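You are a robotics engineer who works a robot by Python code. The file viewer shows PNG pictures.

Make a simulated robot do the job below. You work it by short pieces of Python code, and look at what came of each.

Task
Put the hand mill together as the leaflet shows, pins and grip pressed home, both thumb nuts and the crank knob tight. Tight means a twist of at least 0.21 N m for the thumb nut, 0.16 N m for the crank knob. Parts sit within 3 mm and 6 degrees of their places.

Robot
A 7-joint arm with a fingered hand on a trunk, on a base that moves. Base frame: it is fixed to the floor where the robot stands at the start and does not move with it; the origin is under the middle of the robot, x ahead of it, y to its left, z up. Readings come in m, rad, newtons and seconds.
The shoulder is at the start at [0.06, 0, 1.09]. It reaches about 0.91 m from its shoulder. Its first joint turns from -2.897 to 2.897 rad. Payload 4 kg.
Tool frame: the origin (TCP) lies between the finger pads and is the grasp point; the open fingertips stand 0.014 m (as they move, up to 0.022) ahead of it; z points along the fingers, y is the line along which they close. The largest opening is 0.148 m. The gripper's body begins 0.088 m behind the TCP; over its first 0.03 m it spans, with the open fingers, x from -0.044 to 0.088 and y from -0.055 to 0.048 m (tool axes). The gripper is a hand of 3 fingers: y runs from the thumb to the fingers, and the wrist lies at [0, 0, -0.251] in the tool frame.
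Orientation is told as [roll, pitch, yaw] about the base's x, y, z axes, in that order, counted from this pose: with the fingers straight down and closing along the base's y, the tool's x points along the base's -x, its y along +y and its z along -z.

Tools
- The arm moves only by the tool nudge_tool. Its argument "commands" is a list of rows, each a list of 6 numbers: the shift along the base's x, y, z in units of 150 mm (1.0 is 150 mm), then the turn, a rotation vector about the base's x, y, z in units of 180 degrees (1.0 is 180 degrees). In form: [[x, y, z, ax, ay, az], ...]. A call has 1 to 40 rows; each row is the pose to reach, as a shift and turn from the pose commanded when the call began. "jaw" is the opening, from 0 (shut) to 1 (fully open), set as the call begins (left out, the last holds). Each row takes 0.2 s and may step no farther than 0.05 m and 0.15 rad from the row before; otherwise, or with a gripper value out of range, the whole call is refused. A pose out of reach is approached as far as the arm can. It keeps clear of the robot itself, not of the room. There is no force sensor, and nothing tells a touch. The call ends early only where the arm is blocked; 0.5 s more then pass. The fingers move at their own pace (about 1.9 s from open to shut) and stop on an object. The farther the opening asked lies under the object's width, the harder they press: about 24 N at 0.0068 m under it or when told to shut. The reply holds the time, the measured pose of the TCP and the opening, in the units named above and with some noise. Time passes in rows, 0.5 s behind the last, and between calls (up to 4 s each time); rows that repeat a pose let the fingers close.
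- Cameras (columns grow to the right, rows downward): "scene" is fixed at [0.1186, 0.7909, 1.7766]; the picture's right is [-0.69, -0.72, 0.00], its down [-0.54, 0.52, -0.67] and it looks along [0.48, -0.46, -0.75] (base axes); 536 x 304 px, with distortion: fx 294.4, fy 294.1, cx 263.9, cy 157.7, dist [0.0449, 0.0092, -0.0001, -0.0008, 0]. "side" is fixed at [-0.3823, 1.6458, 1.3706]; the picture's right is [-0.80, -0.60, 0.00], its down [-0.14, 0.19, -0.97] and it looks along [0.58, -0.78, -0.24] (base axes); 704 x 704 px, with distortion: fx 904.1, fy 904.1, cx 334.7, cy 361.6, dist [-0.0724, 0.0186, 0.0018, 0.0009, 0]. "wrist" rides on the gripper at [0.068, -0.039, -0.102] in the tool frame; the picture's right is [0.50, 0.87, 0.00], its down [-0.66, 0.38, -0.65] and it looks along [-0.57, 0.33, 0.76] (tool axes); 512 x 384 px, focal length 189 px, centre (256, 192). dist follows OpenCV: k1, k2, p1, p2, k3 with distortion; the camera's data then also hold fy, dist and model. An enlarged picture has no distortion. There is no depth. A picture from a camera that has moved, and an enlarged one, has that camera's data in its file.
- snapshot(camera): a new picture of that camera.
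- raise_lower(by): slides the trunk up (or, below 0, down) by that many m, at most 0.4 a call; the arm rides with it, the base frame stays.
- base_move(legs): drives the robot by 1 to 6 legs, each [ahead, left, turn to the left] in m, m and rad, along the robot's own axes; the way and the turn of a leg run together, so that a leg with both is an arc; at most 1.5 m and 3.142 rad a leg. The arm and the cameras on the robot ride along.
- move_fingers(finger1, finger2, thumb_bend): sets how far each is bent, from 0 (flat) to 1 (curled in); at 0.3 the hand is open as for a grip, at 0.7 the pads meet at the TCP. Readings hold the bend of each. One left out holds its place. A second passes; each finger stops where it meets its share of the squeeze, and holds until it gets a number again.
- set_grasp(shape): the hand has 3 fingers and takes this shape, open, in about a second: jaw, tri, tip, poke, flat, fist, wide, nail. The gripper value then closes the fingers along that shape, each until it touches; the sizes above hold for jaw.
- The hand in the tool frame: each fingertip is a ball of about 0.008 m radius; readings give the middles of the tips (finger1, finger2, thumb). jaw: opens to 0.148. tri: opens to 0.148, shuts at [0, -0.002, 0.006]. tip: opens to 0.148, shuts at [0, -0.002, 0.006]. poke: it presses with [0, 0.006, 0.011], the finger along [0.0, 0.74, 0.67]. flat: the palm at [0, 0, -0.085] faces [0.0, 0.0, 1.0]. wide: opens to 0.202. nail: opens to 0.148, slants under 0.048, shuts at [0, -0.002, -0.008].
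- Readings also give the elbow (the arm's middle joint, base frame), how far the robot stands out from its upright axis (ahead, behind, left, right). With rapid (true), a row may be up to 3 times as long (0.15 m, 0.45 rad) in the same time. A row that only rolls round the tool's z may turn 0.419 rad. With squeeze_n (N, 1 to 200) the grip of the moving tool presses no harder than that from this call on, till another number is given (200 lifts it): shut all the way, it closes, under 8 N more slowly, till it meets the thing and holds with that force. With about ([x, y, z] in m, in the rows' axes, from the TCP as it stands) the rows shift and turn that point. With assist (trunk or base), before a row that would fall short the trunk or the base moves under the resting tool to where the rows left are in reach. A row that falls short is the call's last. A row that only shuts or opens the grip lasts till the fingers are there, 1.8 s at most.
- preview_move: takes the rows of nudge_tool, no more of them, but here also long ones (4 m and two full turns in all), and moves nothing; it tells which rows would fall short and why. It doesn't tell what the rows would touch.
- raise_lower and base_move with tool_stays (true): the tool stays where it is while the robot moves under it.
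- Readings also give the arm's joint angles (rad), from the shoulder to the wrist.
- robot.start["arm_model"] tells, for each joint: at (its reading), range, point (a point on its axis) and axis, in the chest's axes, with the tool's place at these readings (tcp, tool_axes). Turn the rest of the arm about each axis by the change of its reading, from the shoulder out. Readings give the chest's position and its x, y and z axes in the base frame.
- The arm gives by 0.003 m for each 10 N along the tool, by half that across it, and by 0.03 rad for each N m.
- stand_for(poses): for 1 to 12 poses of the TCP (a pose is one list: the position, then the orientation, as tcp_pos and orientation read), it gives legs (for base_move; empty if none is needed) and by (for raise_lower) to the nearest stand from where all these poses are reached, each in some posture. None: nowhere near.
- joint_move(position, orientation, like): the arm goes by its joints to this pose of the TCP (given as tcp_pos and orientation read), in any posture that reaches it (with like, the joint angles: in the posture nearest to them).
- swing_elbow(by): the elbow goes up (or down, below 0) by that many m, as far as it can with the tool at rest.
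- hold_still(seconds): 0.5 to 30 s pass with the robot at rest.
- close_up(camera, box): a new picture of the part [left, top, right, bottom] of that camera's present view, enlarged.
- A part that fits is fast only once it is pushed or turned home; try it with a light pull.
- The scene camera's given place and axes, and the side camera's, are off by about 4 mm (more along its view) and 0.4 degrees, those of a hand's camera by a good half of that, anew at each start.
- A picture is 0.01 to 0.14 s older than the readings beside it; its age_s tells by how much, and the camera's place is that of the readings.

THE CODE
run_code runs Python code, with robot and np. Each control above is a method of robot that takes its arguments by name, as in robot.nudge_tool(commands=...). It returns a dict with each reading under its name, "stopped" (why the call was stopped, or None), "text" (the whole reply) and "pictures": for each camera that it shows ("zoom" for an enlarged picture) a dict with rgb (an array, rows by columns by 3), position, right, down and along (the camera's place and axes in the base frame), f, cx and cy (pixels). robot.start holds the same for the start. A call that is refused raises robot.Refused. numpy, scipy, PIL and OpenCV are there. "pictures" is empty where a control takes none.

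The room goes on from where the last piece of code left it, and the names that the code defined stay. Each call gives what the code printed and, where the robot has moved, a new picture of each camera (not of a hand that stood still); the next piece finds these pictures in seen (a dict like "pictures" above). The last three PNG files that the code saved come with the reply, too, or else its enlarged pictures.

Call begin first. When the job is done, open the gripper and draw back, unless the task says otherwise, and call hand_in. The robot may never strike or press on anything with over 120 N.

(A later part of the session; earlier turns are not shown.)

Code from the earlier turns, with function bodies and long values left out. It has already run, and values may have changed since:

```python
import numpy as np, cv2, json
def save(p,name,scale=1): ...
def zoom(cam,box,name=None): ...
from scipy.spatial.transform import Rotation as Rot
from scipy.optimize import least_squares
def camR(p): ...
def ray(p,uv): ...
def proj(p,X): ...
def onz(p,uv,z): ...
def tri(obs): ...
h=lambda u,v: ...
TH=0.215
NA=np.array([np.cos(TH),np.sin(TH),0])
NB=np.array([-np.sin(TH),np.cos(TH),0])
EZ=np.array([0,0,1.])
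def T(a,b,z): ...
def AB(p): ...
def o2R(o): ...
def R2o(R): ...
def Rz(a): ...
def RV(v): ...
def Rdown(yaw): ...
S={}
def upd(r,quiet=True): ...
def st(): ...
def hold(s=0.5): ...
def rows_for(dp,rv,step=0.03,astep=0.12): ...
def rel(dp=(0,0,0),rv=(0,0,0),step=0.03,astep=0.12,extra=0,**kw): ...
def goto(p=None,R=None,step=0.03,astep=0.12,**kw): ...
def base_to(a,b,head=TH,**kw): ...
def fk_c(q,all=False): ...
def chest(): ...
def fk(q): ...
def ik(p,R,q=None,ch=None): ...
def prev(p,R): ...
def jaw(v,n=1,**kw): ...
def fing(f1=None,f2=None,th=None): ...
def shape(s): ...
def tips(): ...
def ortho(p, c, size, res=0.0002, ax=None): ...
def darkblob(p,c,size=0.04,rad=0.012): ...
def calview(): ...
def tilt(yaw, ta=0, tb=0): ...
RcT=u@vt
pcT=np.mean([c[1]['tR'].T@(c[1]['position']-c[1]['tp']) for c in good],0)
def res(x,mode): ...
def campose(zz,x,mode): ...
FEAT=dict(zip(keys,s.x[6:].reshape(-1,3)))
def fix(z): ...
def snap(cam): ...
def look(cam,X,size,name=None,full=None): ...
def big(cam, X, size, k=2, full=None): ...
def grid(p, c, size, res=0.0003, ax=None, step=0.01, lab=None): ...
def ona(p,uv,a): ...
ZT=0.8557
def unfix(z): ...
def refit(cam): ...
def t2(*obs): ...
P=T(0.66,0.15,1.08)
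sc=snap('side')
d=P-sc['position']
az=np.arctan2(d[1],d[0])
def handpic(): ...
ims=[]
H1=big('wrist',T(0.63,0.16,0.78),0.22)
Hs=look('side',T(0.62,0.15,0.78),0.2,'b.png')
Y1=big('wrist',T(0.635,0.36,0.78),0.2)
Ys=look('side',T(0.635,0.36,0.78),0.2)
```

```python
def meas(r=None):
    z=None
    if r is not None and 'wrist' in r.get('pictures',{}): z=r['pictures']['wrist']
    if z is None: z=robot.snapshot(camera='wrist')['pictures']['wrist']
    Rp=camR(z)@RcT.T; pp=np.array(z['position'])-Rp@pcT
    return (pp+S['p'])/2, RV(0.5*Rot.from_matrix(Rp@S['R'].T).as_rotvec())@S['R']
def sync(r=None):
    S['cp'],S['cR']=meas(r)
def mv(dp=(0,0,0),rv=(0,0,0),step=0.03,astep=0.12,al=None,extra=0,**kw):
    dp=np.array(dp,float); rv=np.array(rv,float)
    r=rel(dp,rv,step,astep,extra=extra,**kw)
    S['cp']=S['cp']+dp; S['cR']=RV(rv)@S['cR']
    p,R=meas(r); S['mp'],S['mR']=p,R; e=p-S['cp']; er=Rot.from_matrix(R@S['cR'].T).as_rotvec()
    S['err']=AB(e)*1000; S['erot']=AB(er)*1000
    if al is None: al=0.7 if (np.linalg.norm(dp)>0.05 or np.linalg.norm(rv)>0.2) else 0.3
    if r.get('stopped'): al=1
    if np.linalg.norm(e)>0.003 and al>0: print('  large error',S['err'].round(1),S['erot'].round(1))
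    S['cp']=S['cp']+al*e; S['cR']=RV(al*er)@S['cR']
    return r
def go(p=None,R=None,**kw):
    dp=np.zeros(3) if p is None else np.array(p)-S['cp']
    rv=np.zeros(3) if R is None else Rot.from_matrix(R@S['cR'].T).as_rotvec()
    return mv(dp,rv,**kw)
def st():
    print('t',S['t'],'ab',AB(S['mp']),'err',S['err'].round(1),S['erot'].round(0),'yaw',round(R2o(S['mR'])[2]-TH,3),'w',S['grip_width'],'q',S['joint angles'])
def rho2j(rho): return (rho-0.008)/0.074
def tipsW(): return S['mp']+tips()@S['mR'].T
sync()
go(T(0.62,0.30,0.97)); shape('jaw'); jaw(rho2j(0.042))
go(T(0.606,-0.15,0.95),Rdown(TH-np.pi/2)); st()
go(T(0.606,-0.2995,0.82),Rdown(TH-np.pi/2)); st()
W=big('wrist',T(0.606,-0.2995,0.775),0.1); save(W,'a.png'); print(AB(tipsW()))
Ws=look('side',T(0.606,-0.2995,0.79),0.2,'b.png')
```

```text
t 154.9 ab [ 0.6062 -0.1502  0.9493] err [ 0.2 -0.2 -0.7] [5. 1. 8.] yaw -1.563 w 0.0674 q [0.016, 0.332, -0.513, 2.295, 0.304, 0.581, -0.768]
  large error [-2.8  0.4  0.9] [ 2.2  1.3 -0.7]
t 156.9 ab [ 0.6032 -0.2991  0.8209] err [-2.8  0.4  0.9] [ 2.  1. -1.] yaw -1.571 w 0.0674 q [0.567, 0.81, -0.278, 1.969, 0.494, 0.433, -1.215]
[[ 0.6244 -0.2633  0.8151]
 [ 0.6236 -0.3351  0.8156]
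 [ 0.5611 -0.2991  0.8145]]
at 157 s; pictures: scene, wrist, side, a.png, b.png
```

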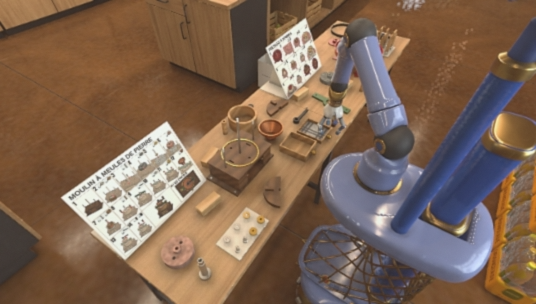

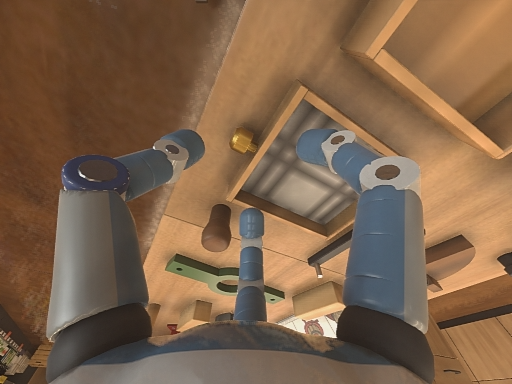

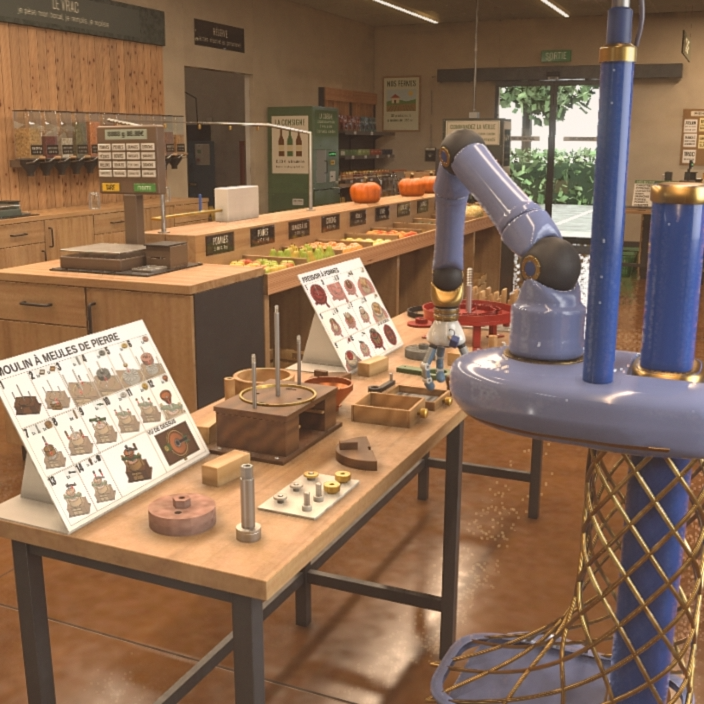

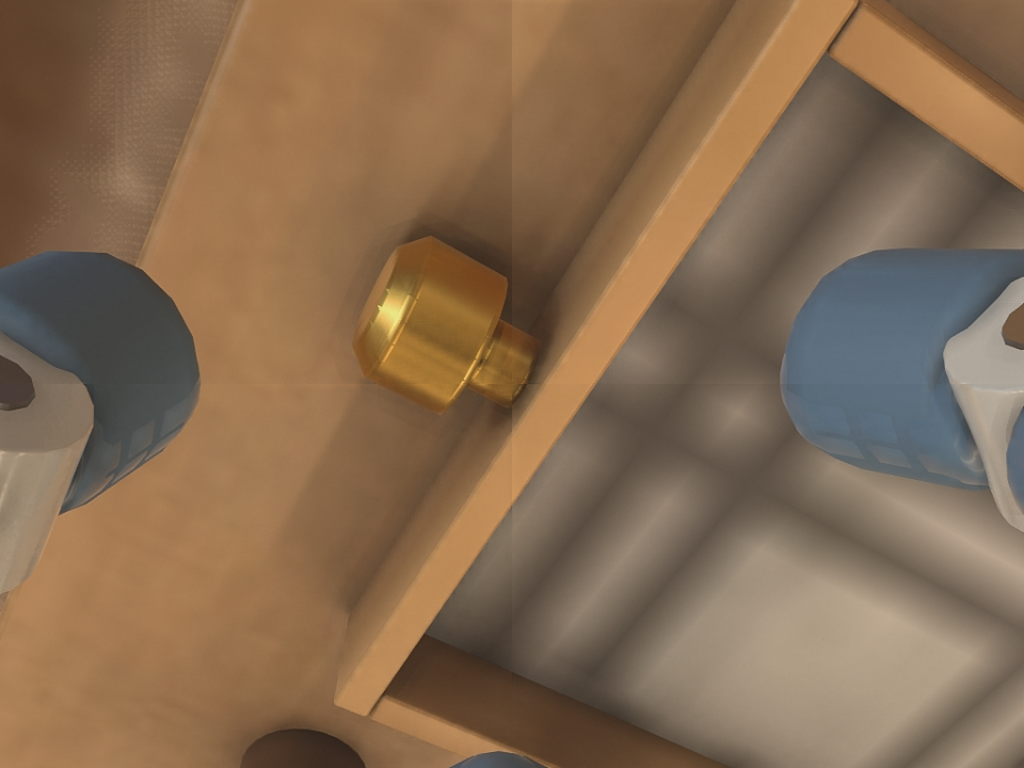

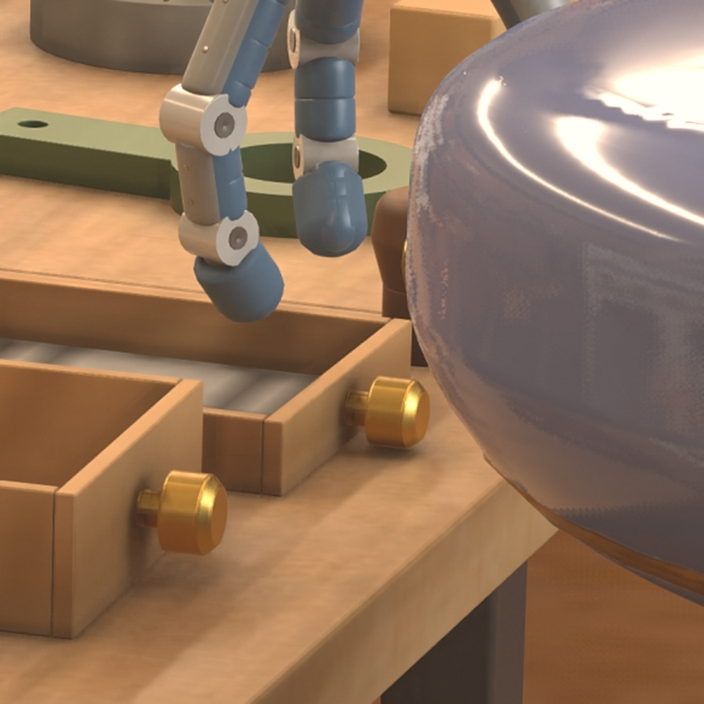

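```python
print(t2((W,(374,305)),(Ws,(420,414))), t2((W,(335,704)),(Ws,(410,321))))
for i in range(2):
    r=hold(); print(AB(meas(r)[0]))
for i in range(3):
    go(T(0.606,-0.2995,0.81-0.005*i),Rdown(TH-np.pi/2)); st()
W=look('wrist',T(0.606,-0.2995,0.775),0.1); save(grid(W,T(0.6,-0.2995,0.772),0.08,0.0002),'a.png'); print(AB(tipsW()))
```

```text
([0.5852, -0.2997, 0.7729], 0.6) ([0.6072, -0.3578, 0.7832], 0.5)
[ 0.6033 -0.2989  0.821 ]
[ 0.6033 -0.2989  0.8211]
t 158.6 ab [ 0.6061 -0.3     0.8094] err [ 0.1 -0.5 -0.6] [2. 2. 1.] yaw -1.57 w 0.0674 q [0.576, 0.84, -0.262, 1.955, 0.501, 0.414, -1.218]
t 159.0 ab [ 0.6071 -0.2999  0.8041] err [ 1.1 -0.4 -0.9] [1. 1. 1.] yaw -1.57 w 0.0674 q [0.581, 0.85, -0.257, 1.951, 0.504, 0.405, -1.22]
t 159.7 ab [ 0.6068 -0.2983  0.8004] err [0.8 1.2 0.4] [2. 2. 1.] yaw -1.57 w 0.0674 q [0.585, 0.862, -0.25, 1.946, 0.506, 0.398, -1.222]
[[ 0.628  -0.2625  0.7946]
 [ 0.6273 -0.3343  0.795 ]
 [ 0.5648 -0.2983  0.7941]]
at 160 s; pictures: scene, wrist, side, a.png
```

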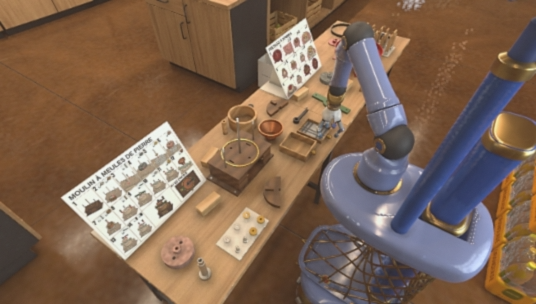

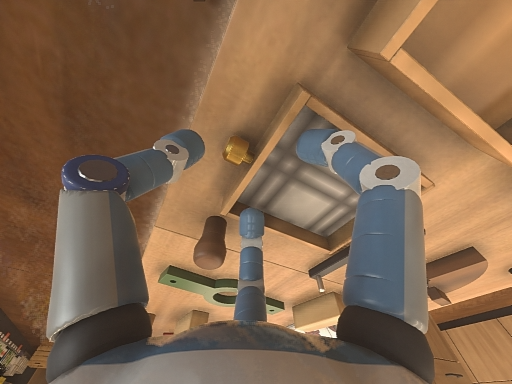

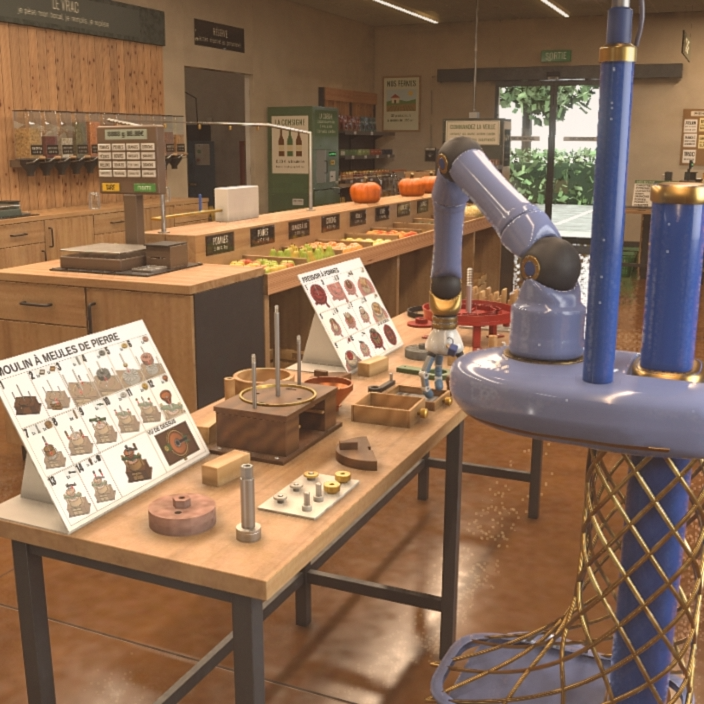

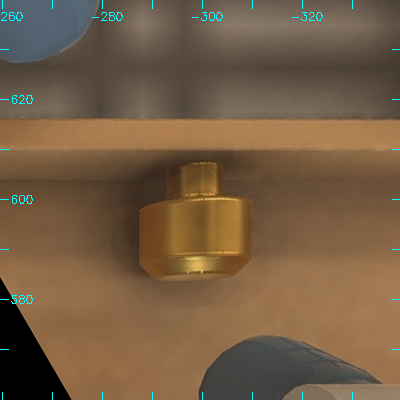

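```python
go(T(0.606,-0.2992,0.7795),Rdown(TH-np.pi/2),step=0.01); st()
jaw(0,squeeze_n=20); hold(); print(S['grip_width'],tips(),S['bend'])
mv((0,0,0.02),step=0.005); st(); print(tips())
Ws=look('side',T(0.66,-0.2995,0.80),0.2,'b.png')
```

```text
t 160.7 ab [ 0.6075 -0.2993  0.7794] err [ 1.5 -0.1 -0.1] [-5. -2.  1.] yaw -1.57 w 0.0674 q [0.609, 0.911, -0.22, 1.93, 0.518, 0.349, -1.234]
0.0328 [[ 0.0057  0.0113  0.0009]
 [-0.0071  0.0109  0.0014]
 [ 0.0005 -0.0272  0.0063]] [0.71, 0.7, 0.59]
  large error [1.4 0.7 2.8] [-4.4 -1.   0.4]
t 164.2 ab [ 0.6079 -0.2985  0.8023] err [1.4 0.7 2.8] [-4. -1.  0.] yaw -1.57 w 0.0316 q [0.586, 0.857, -0.244, 1.953, 0.501, 0.386, -1.215]
[[ 0.0068  0.0091  0.0021]
 [-0.008   0.0081  0.0017]
 [ 0.     -0.0286  0.0061]]
at 164 s; pictures: scene, wrist, side, b.png
```

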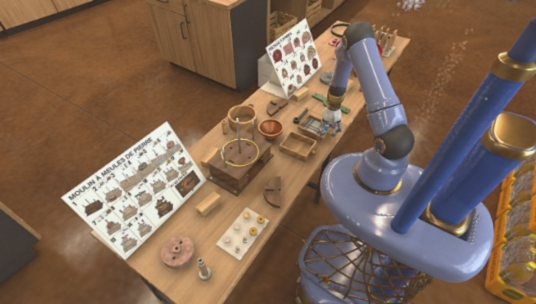

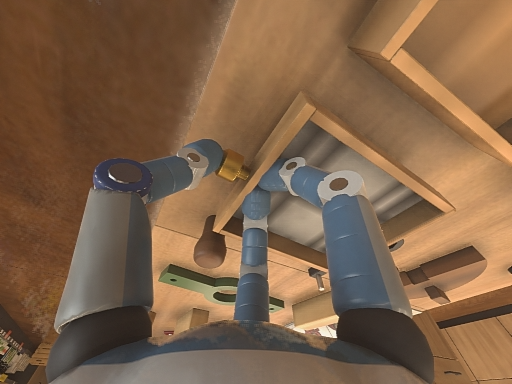

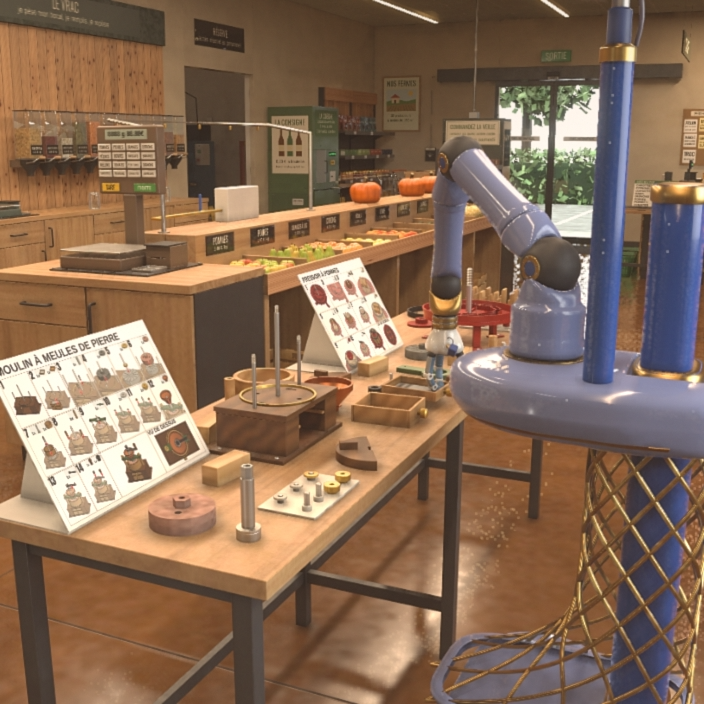

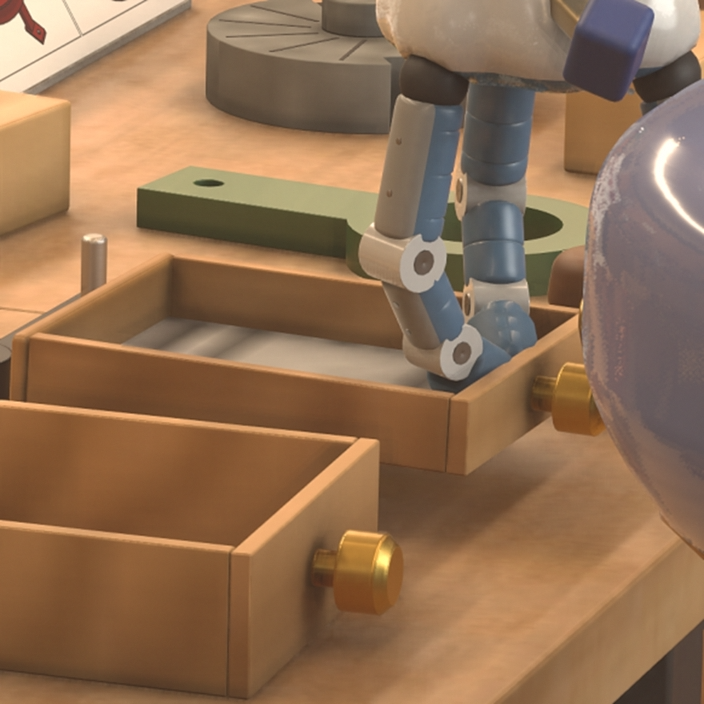

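```python
RD=Rdown(TH-np.pi/2)
go(T(0.598,-0.2992,0.875),RD,step=0.015); go(T(0.598,0.091,0.875),RD,step=0.025); st()
go(T(0.602,0.091,0.845),RD,step=0.01); st(); print(tips())
W=big('wrist',T(0.68,0.091,0.83),0.16); save(W,'a.png')
Ws=look('side',T(0.69,0.091,0.83),0.22,'b.png')
```

```text
t 169.5 ab [0.597  0.0915 0.8748] err [-1.   0.5 -0.2] [-2.  5.  1.] yaw -1.57 w 0.0323 q [-0.651, 0.501, -0.374, 2.414, 0.6, 0.314, -0.257]
t 170.6 ab [0.603  0.0906 0.8437] err [ 1.  -0.4 -1.3] [ 3. -0. -8.] yaw -1.578 w 0.0323 q [-0.518, 0.59, -0.241, 2.395, 0.677, 0.216, -0.339]
[[ 0.0068  0.0091  0.0021]
 [-0.0093  0.0085  0.0021]
 [ 0.     -0.0286  0.0061]]
at 171 s; pictures: scene, wrist, side, a.png, b.png
```

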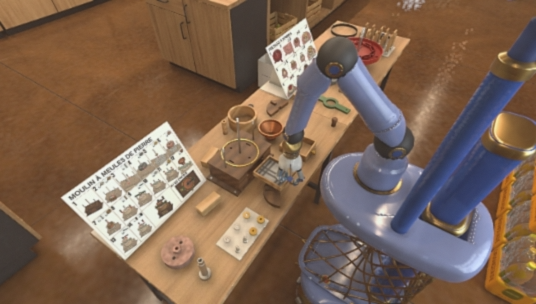

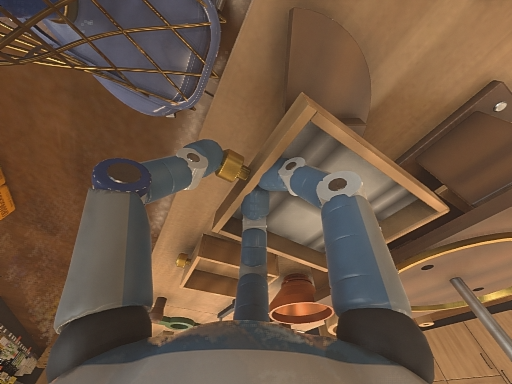

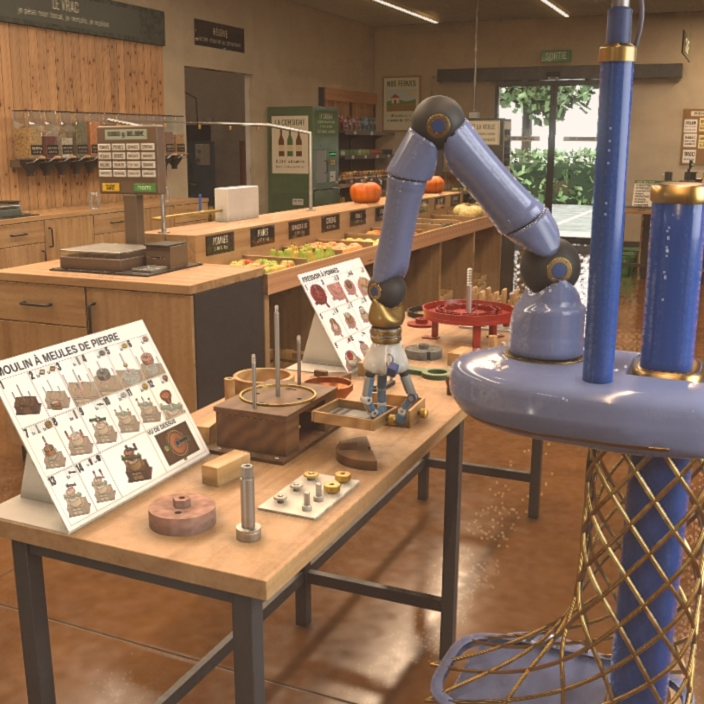

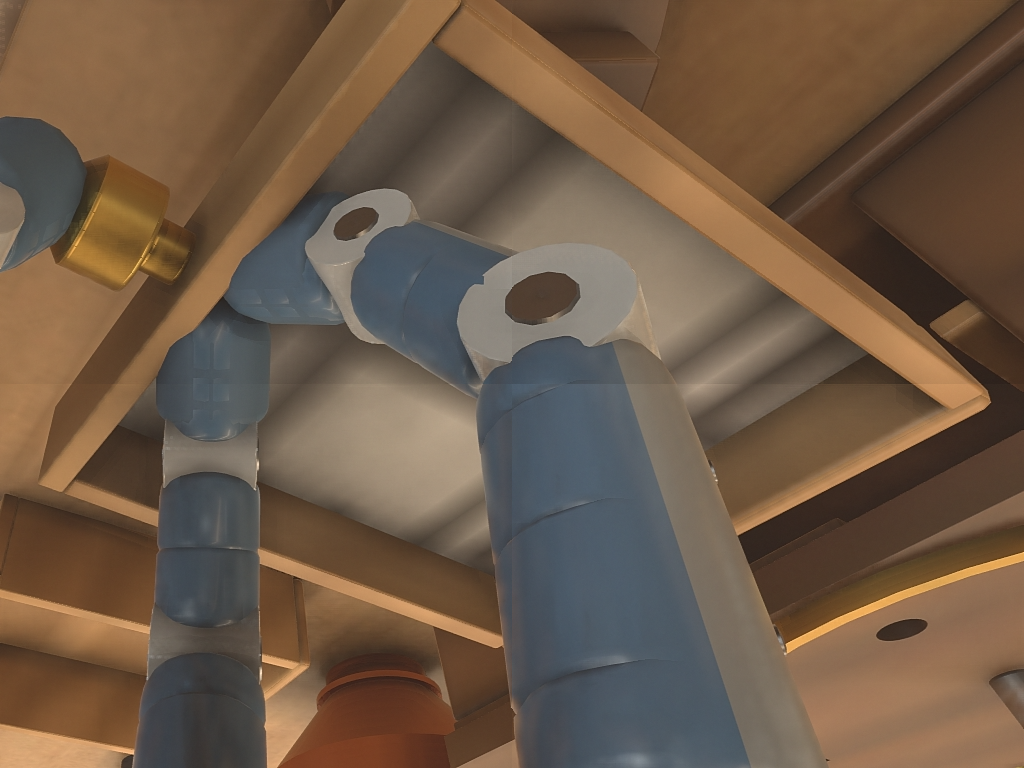

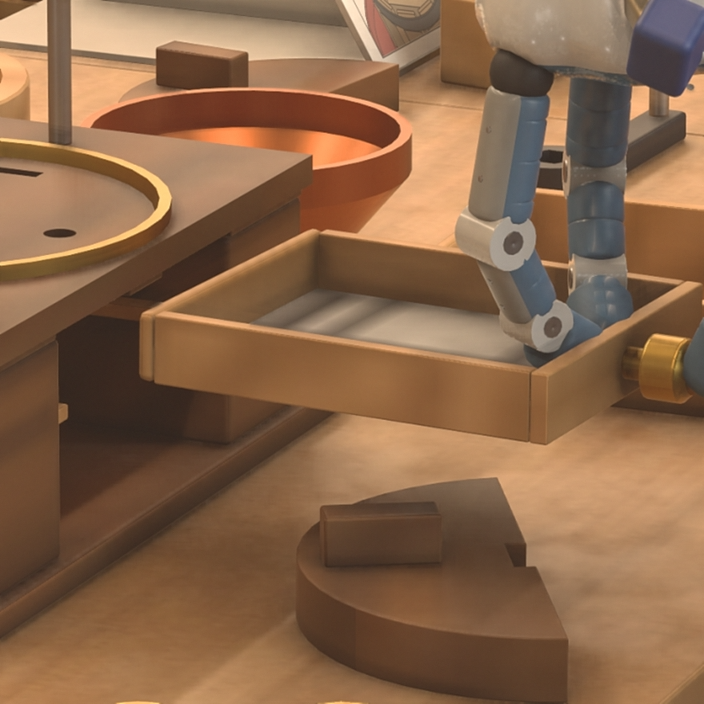

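```python
RT=np.array([NA,NB,EZ]).T
def fitpose(obs,x0):
    # obs: (pic,uv,objpoint); pose in table coords: t(3), rotvec(3)
    def f(x):
        out=[]
        for z,uv,P in obs:
            X=RT@(x[:3]+RV(x[3:])@np.array(P,float)); c=camR(z).T@(X-z['position'])
            n=np.array([(uv[0]-z['cx'])/z['f'],(uv[1]-z['cy'])/z['f']]); out.append((c[:2]-n*c[2])*1000)
        return np.concatenate(out)
    s=least_squares(f,np.array(x0,float),x_scale=[1e-3]*3+[1e-2]*3); print('pose',s.x[:3],'deg',np.degrees(s.x[3:]).round(2),'res',s.fun.round(1)); return s.x
def draw(z,lines,name=None,col=(0,255,255),scale=1):
    im=np.ascontiguousarray(np.asarray(z['rgb']).astype(np.uint8))
    if scale!=1: im=cv2.resize(im,None,fx=scale,fy=scale,interpolation=cv2.INTER_CUBIC)
    else: im=im.copy()
    for L in lines:
        uv=(proj(z,np.array(L))+0.5)*scale-0.5
        cv2.polylines(im,[(uv*16).round().astype(np.int32)],False,col,1,cv2.LINE_AA,4)
    if name: save(im,name)
    return im
def boxl(x,L,Wd,H):
    P=lambda a,b,c: RT@(x[:3]+RV(x[3:])@np.array([a,b,c]))
    top=[P(0,Wd/2,0),P(L,Wd/2,0),P(L,-Wd/2,0),P(0,-Wd/2,0),P(0,Wd/2,0)]
    return [top,[P(0,Wd/2,0),P(0,Wd/2,-H),P(L,Wd/2,-H),P(L,Wd/2,0)]]
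def rect_a(a,b0,b1,z0,z1): return [T(a,b0,z0),T(a,b1,z0),T(a,b1,z1),T(a,b0,z1),T(a,b0,z0)]
Ld,Wd=0.137,0.117
x=fitpose([(W,(990,400),(Ld,Wd/2,0)),(W,(39,482),(0,-Wd/2,0)),(Ws,(547,375),(0,Wd/2,0)),(Ws,(546,444),(0,Wd/2,-0.022)),(Ws,(139,314),(Ld,Wd/2,0)),(Ws,(140,378),(Ld,Wd/2,-0.022)),(Ws,(315,229),(Ld,-Wd/2,0)),(Ws,(701,284),(0,-Wd/2,0))],[0.6,0.09,0.85,0,0,0])
print('hf',AB(onz(W,(901,630),ZT)),AB(onz(Ws,(59,233),ZT)),AB(FEAT['hf']))
print('rail corner',t2((W,(930,325)),(Ws,(68,421))),t2((W,(946,342)),(Ws,(68,404))), 'wall foot',AB(onz(W,(853,197),0.771)),AB(onz(Ws,(60,556),0.771)),AB(onz(Ws,(228,444),0.771)))
mill=[rect_a(0.761,0.0303,0.1513,0.771,0.8457),rect_a(0.761,0.0303,0.0403,0.8145,0.8185),rect_a(0.761,0.1413,0.1513,0.8145,0.8185),rect_a(0.758,-0.029,0.211,0.8457,0.8557)]
draw(W,boxl(x,Ld,Wd,0.022)+mill,'a.png');
z2=look('side',T(0.76,0.10,0.825),0.12); draw(z2,boxl(x,Ld,Wd,0.022)+mill,'b.png',scale=1.3);
```

```text
pose [0.5993 0.0887 0.8486] deg [ 1.63 -0.04 -2.18] res [ 0.5  1.  -1.7  0.5 -0.1 -0.2 -0.3  0.5  0.2 -0.3 -0.3  1.2 -1.   0.3  0.3  0.4]
hf [0.7923 0.0911 0.8557] [0.7925 0.0901 0.8557] [0.7919 0.0908 0.8557]
rail corner ([0.7635, 0.1425, 0.8131], 0.8) ([0.7636, 0.1422, 0.8185], 0.8) wall foot [0.7648 0.1521 0.771 ] [0.7622 0.1504 0.771 ] [0.7629 0.0275 0.771 ]
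at 171 s; pictures: a.png, b.png
```

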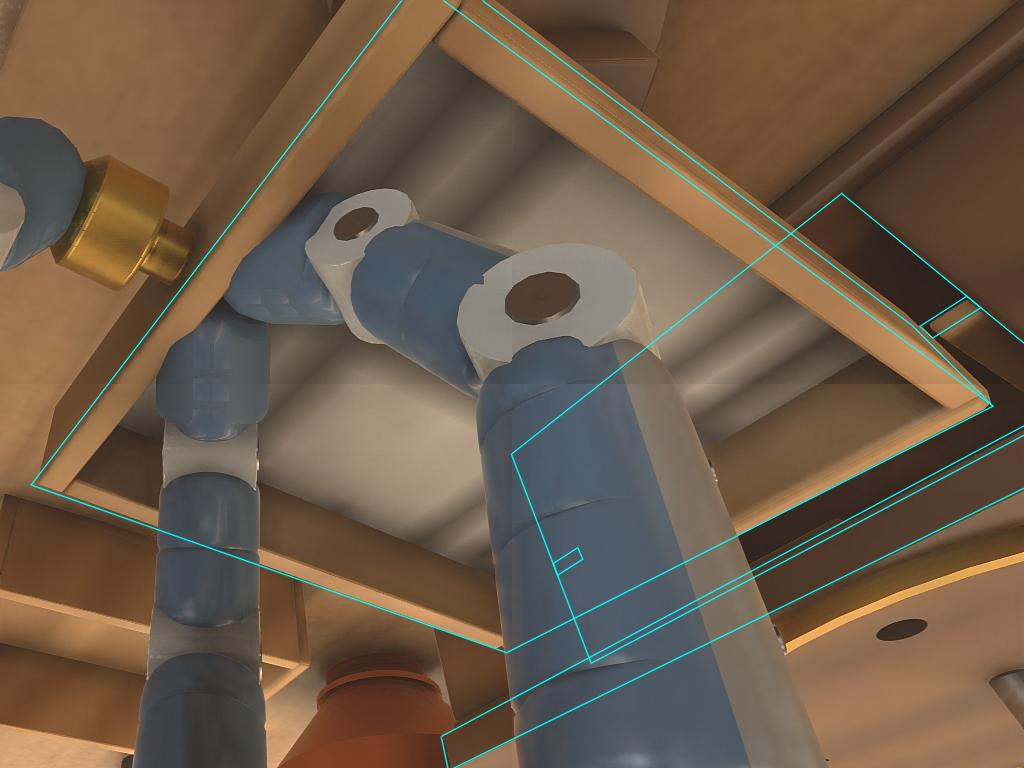

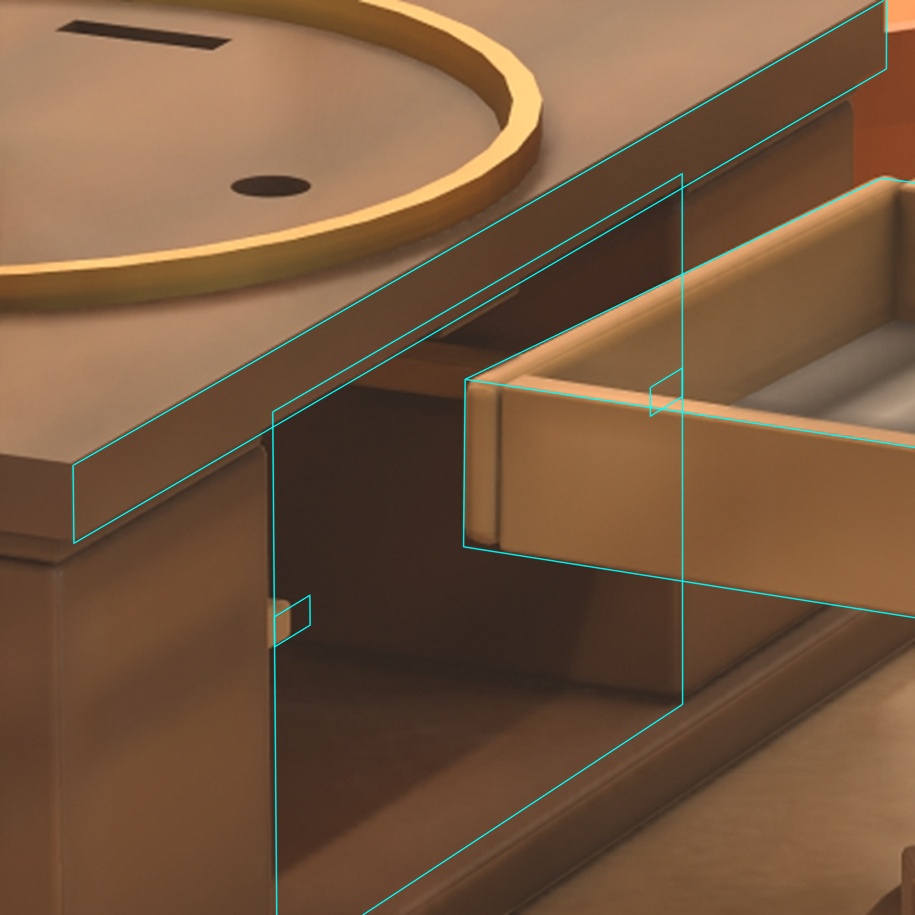

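```python
OBJ={}
def attach(x):  # object pose in table coords -> tool frame
    Ro=RT@RV(x[3:]); po=RT@x[:3]
    OBJ['R']=S['cR'].T@Ro; OBJ['p']=S['cR'].T@(po-S['cp'])
def objpose(): return np.r_[RT.T@(S['cp']+S['cR']@OBJ['p']),Rot.from_matrix(RT.T@S['cR']@OBJ['R']).as_rotvec()]
def put(x,**kw):
    x=np.array(x,float); R=RT@RV(x[3:])@OBJ['R'].T; p=RT@x[:3]-R@OBJ['p']; return go(p,R,**kw)
attach(x)
put([0.612,0.0908,0.8410,0,0,0],step=0.005); st(); print(objpose())
mill=[rect_a(0.762,0.0303,0.1513,0.771,0.842),rect_a(0.764,0.0303,0.0403,0.8135,0.8175),rect_a(0.764,0.1413,0.1513,0.8135,0.8175)]
W=big('wrist',T(0.68,0.091,0.83),0.19); draw(W,boxl(objpose(),Ld,Wd,0.022)+mill,'a.png')
Ws=look('side',T(0.69,0.091,0.83),0.21); draw(Ws,boxl(objpose(),Ld,Wd,0.022)+mill,'b.png',scale=1.5);
```

```text
t 171.6 ab [0.6141 0.0928 0.835 ] err [-0.8 -0.2 -1.9] [ 1.  0. -5.] yaw -1.54 w 0.0323 q [-0.567, 0.641, -0.279, 2.339, 0.644, 0.237, -0.321]
[ 0.6118  0.0907  0.8404  0.0002  0.0001 -0.0014]
at 172 s; pictures: scene, wrist, side, a.png, b.png
```

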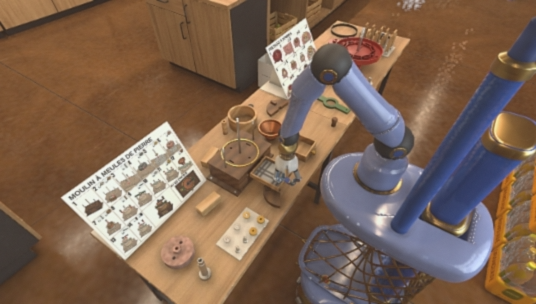

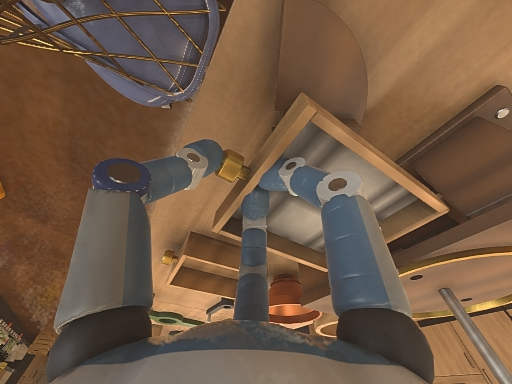

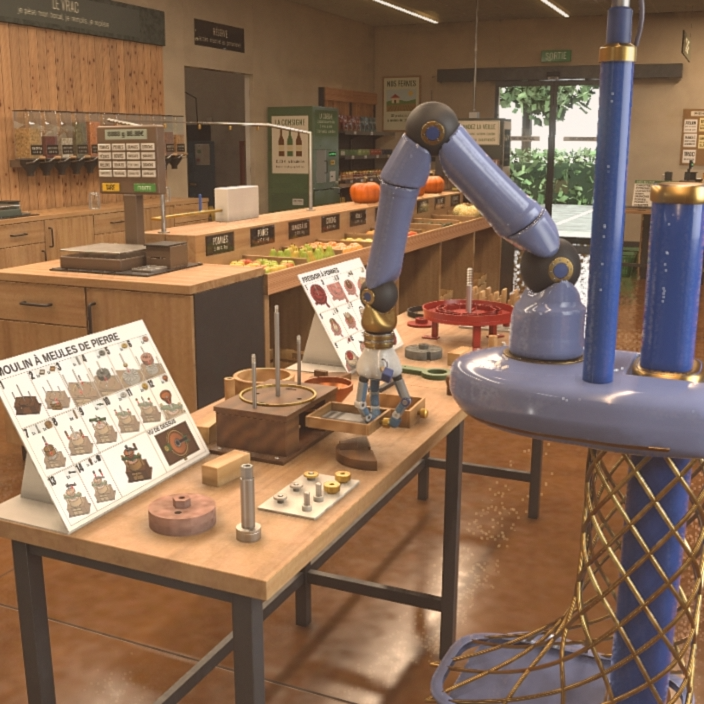

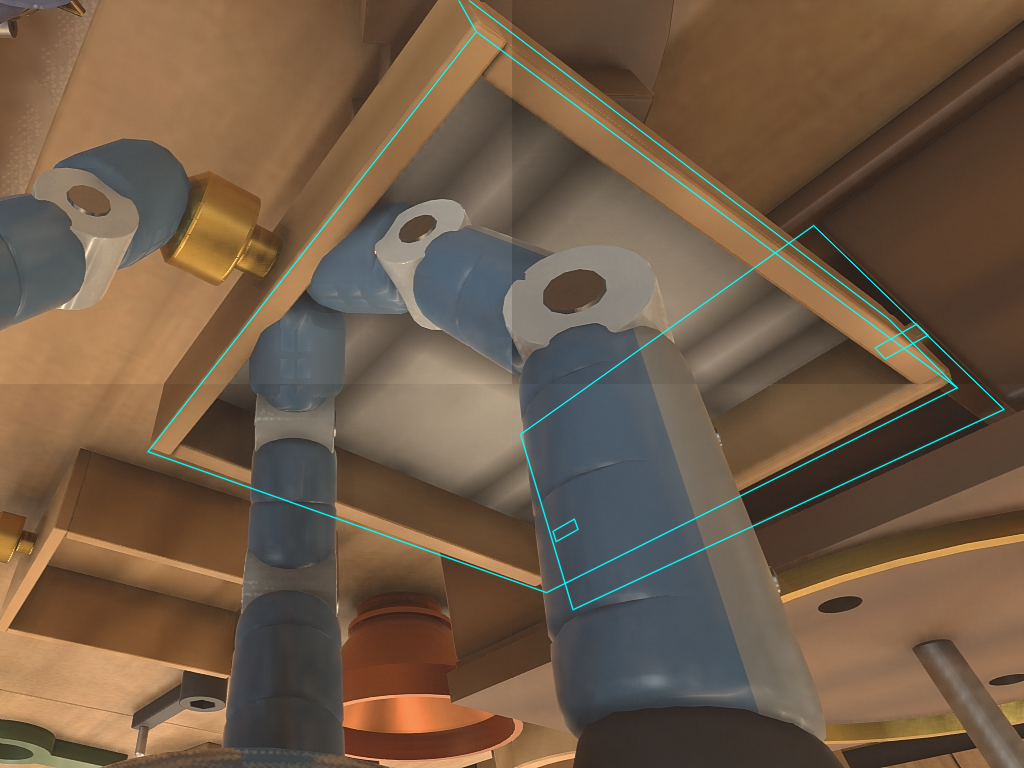

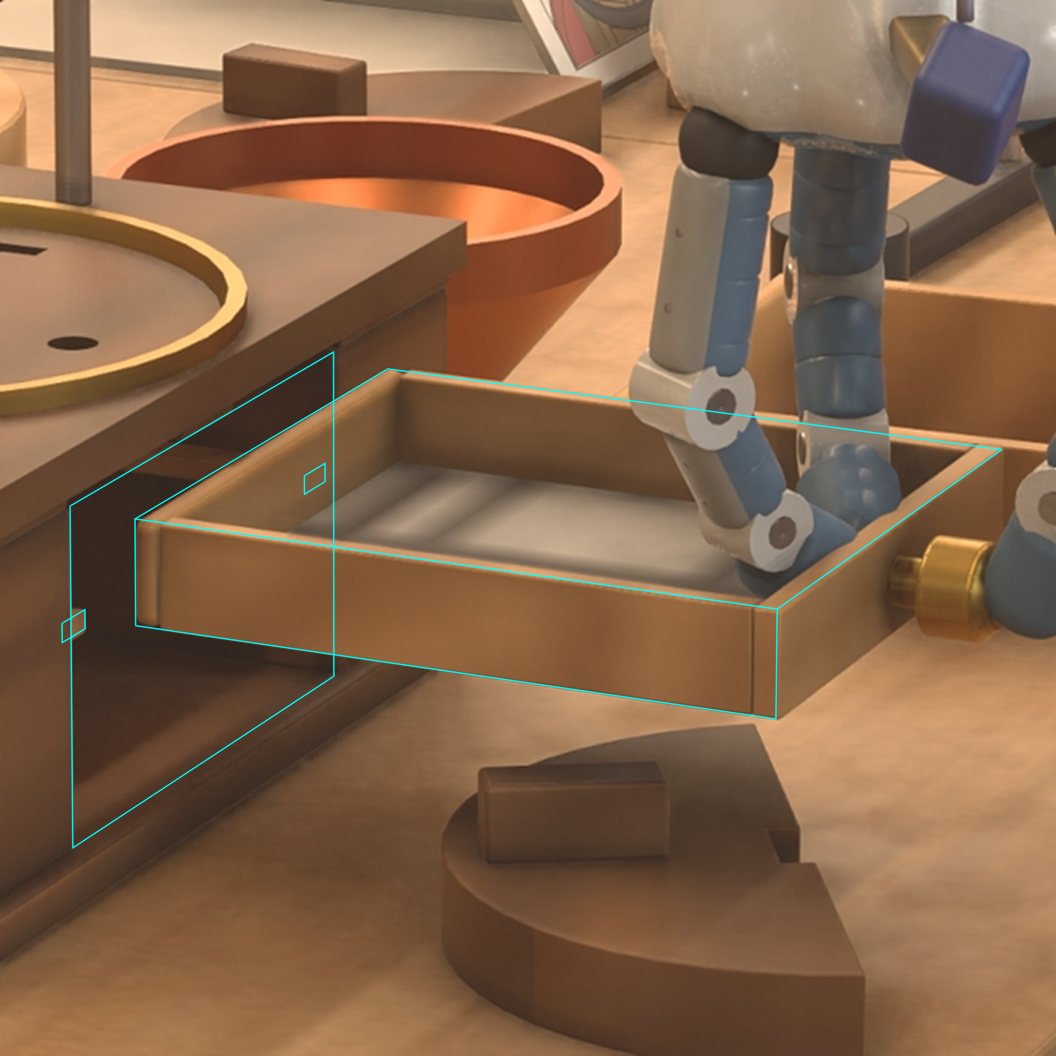

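```python
for a in (0.622,0.628,0.634):
    put([a,0.0908,0.8408,0,0,0],step=0.003); st(); print(tips().ravel())
Ws=look('side',T(0.71,0.091,0.83),0.21); draw(Ws,boxl(objpose(),Ld,Wd,0.022)+mill,'b.png',scale=1.2);
```

```text
t 172.7 ab [0.6246 0.0933 0.8362] err [-0.3  0.3 -0.5] [ 1.  1. -4.] yaw -1.539 w 0.0324 q [-0.576, 0.653, -0.298, 2.304, 0.632, 0.265, -0.309]
[ 0.0068  0.0091  0.0021 -0.0093  0.0085  0.0021  0.     -0.0286  0.0061]
t 173.6 ab [0.6303 0.0926 0.8361] err [-0.6 -0.4 -0.6] [-0.  2.  3.] yaw -1.531 w 0.0324 q [-0.572, 0.66, -0.305, 2.286, 0.621, 0.278, -0.312]
[ 0.0068  0.0091  0.0021 -0.0093  0.0085  0.0021  0.     -0.0286  0.0061]
t 174.5 ab [0.6376 0.0933 0.8378] err [0.7 0.3 1.1] [2. 2. 4.] yaw -1.531 w 0.0324 q [-0.581, 0.665, -0.319, 2.262, 0.613, 0.3, -0.304]
[ 0.0068  0.0091  0.0021 -0.0102  0.0079  0.0022  0.     -0.0286  0.0061]
at 175 s; pictures: scene, wrist, side, b.png
```

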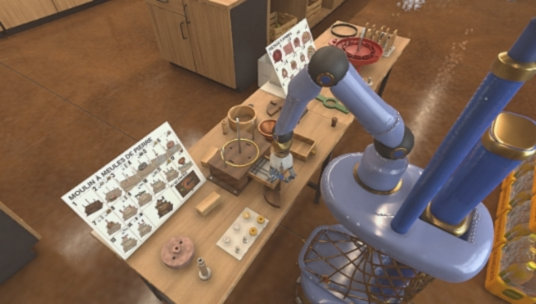

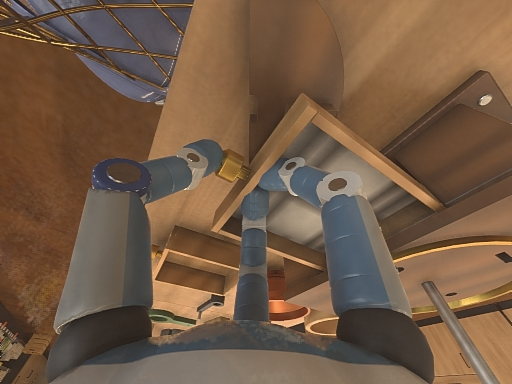

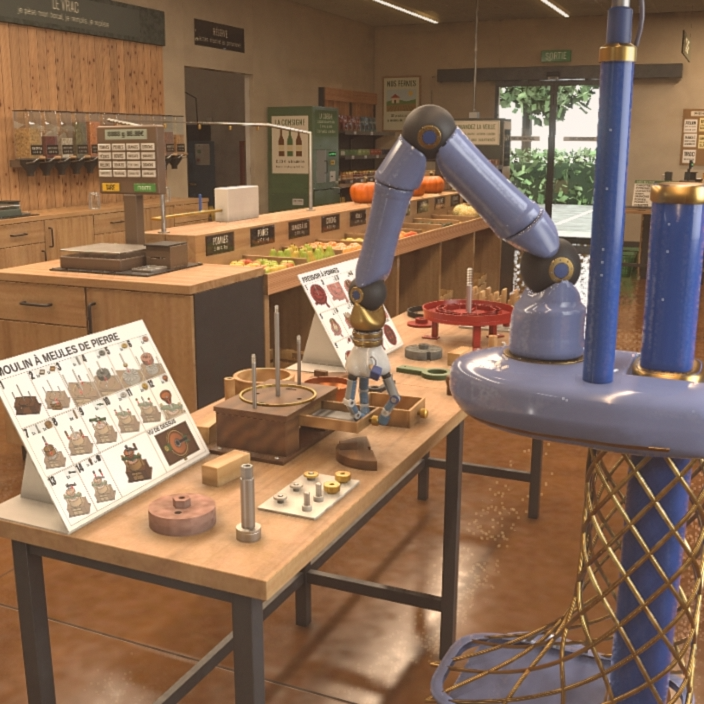

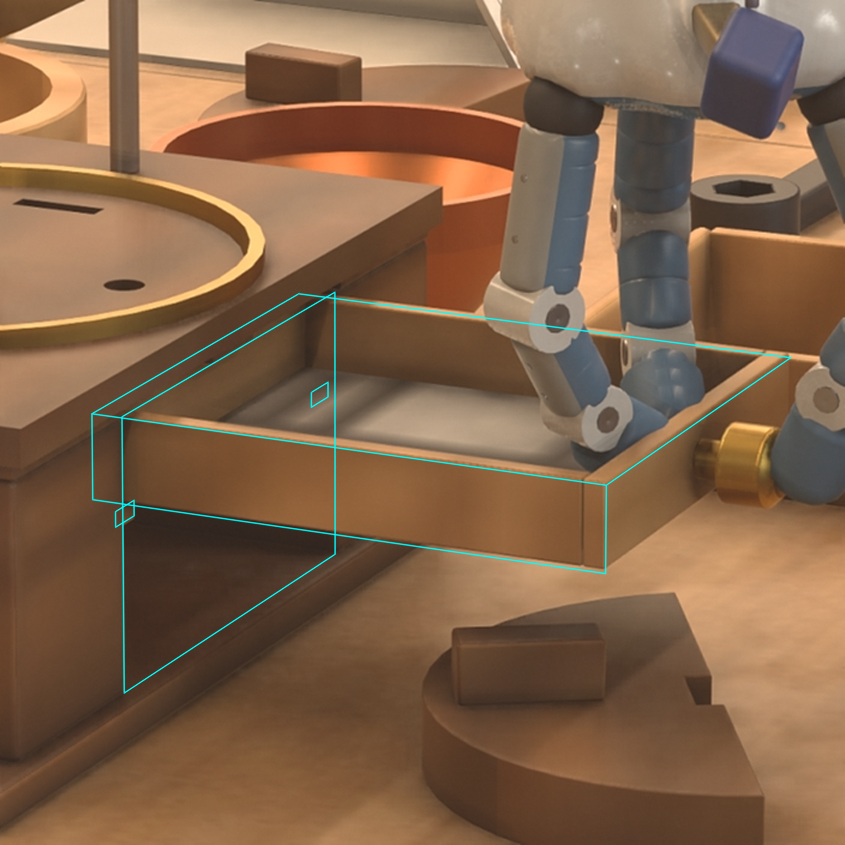

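```python
for a in (0.65,0.67,0.69,0.71):
    r=put([a,0.0908,0.8402,0,0,0],step=0.004); st(); print(tips().ravel())
    if r['stopped'] or abs(S['err'][0])>2.5: break
Ws=look('side',T(0.73,0.091,0.84),0.18); draw(Ws,boxl(objpose(),Ld,Wd,0.022)+mill,'b.png',scale=1.0);
```

```text
t 175.6 ab [0.6529 0.0916 0.8371] err [ 0.  -1.4  1. ] [-1.  2.  4.] yaw -1.531 w 0.0324 q [-0.572, 0.689, -0.335, 2.21, 0.597, 0.335, -0.298]
[ 0.0068  0.0091  0.0021 -0.0087  0.0078  0.0026  0.     -0.0286  0.0061]
t 177.3 ab [0.673  0.093  0.8357] err [ 0.1  0.  -0.4] [0. 1. 4.] yaw -1.531 w 0.0324 q [-0.592, 0.723, -0.375, 2.143, 0.616, 0.387, -0.316]
[ 0.0068  0.0091  0.0021 -0.0094  0.0079  0.0022  0.     -0.0286  0.0061]
t 178.6 ab [0.6933 0.0925 0.8353] err [ 0.4 -0.5 -0.8] [ 5. -2. -4.] yaw -1.539 w 0.0324 q [-0.578, 0.749, -0.387, 2.077, 0.606, 0.426, -0.304]
[ 0.0068  0.0091  0.0021 -0.0094  0.0079  0.0022  0.     -0.0286  0.0061]
t 180.2 ab [0.7121 0.0938 0.8359] err [-0.8  0.8 -0.2] [-2. -5. -4.] yaw -1.539 w 0.0324 q [-0.579, 0.782, -0.407, 2.002, 0.585, 0.473, -0.279]
[ 0.0068  0.0091  0.0021 -0.0094  0.0079  0.0022  0.     -0.0286  0.0061]
at 180 s; pictures: scene, wrist, side, b.png
```

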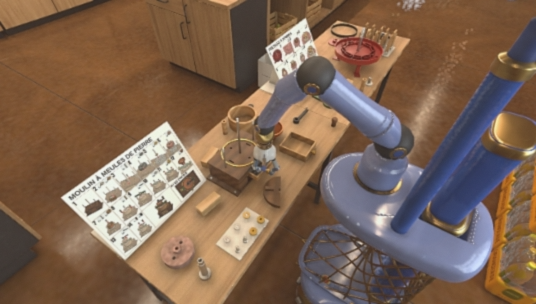

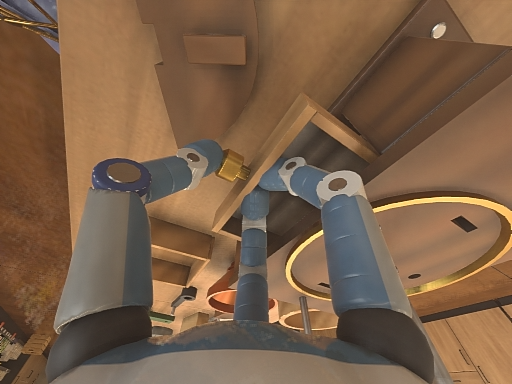

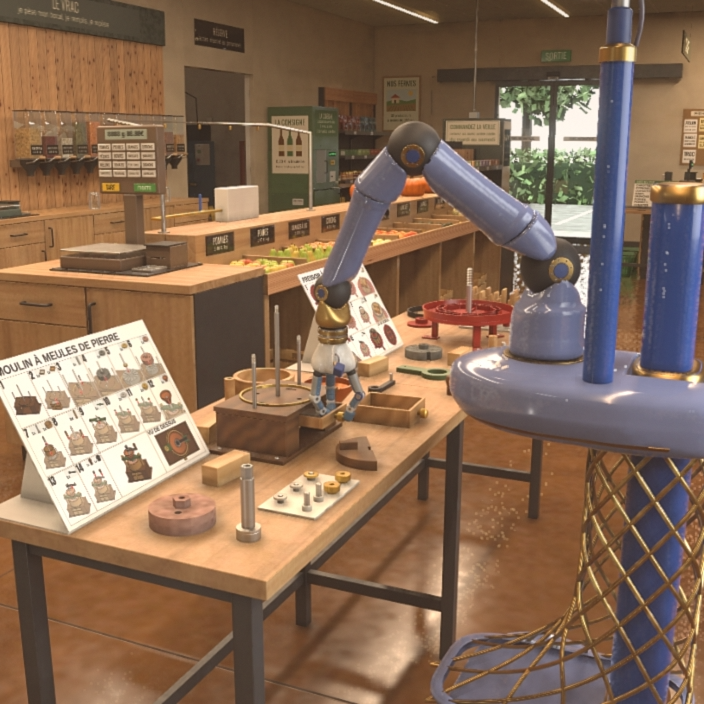

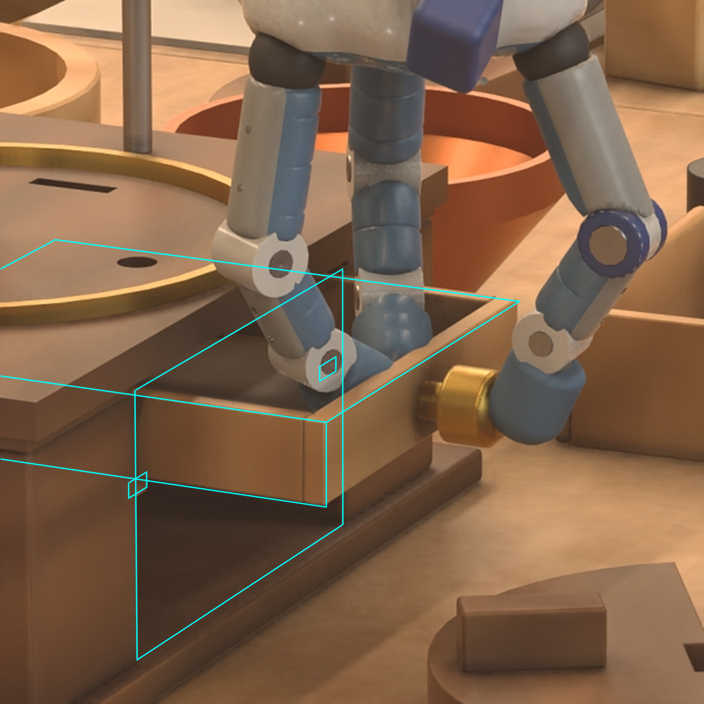

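```python
jaw(rho2j(0.037)); print(tips().ravel())
mv((0,0,0.035),step=0.008); st()
go(T(0.655,0.0908,0.872),RD); jaw(0,squeeze_n=8); print(tips().ravel())
go(T(0.660,0.0908,0.835),RD,step=0.01); st()
for a in (0.69,0.715,0.724):
    r=go(T(a,0.0908,0.835),RD,step=0.004,al=0); st(); print(tips().ravel())
    if r['stopped'] or abs(S['err'][0])>2.5: break
Ws=look('side',T(0.75,0.091,0.83),0.14); draw(Ws,mill,'b.png',scale=1.2);
```

```text
[ 0.0307  0.0181  0.0051 -0.0316  0.0185  0.0049  0.     -0.0365  0.0065]
t 183.2 ab [0.7128 0.0936 0.8728] err [0.1 0.4 1.8] [-1. -5. -3.] yaw -1.539 w 0.0577 q [-0.628, 0.698, -0.468, 2.018, 0.529, 0.545, -0.234]
[ 0.0062  0.0044  0.0062 -0.0042  0.003   0.0055 -0.0001 -0.0074  0.0055]
t 187.8 ab [0.6602 0.0902 0.8354] err [ 0.2 -0.6  0.4] [-1.  5. -3.] yaw -1.574 w 0.0 q [-0.531, 0.698, -0.321, 2.19, 0.635, 0.349, -0.319]
t 189.7 ab [0.6914 0.0914 0.8342] err [ 1.4  0.6 -0.8] [ 1.  5. -3.] yaw -1.574 w 0.0 q [-0.545, 0.749, -0.368, 2.082, 0.635, 0.426, -0.316]
[ 0.0052  0.0024  0.0064 -0.0066  0.0033  0.0061 -0.0001 -0.0074  0.0055]
t 191.6 ab [0.7152 0.0904 0.8337] err [ 0.2 -0.4 -1.3] [ 0.  3. -4.] yaw -1.575 w 0.0 q [-0.534, 0.785, -0.386, 1.993, 0.613, 0.483, -0.297]
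[ 0.0052  0.0024  0.0064 -0.0066  0.0033  0.0061 -0.0001 -0.0074  0.0055]
t 192.5 ab [0.7244 0.0903 0.834 ] err [ 0.4 -0.5 -1. ] [ 1.  4. -3.] yaw -1.574 w 0.0 q [-0.531, 0.801, -0.393, 1.957, 0.604, 0.506, -0.286]
[ 0.0052  0.0024  0.0064 -0.0066  0.0033  0.0061 -0.0001 -0.0074  0.0055]
at 193 s; pictures: scene, wrist, side, b.png
```

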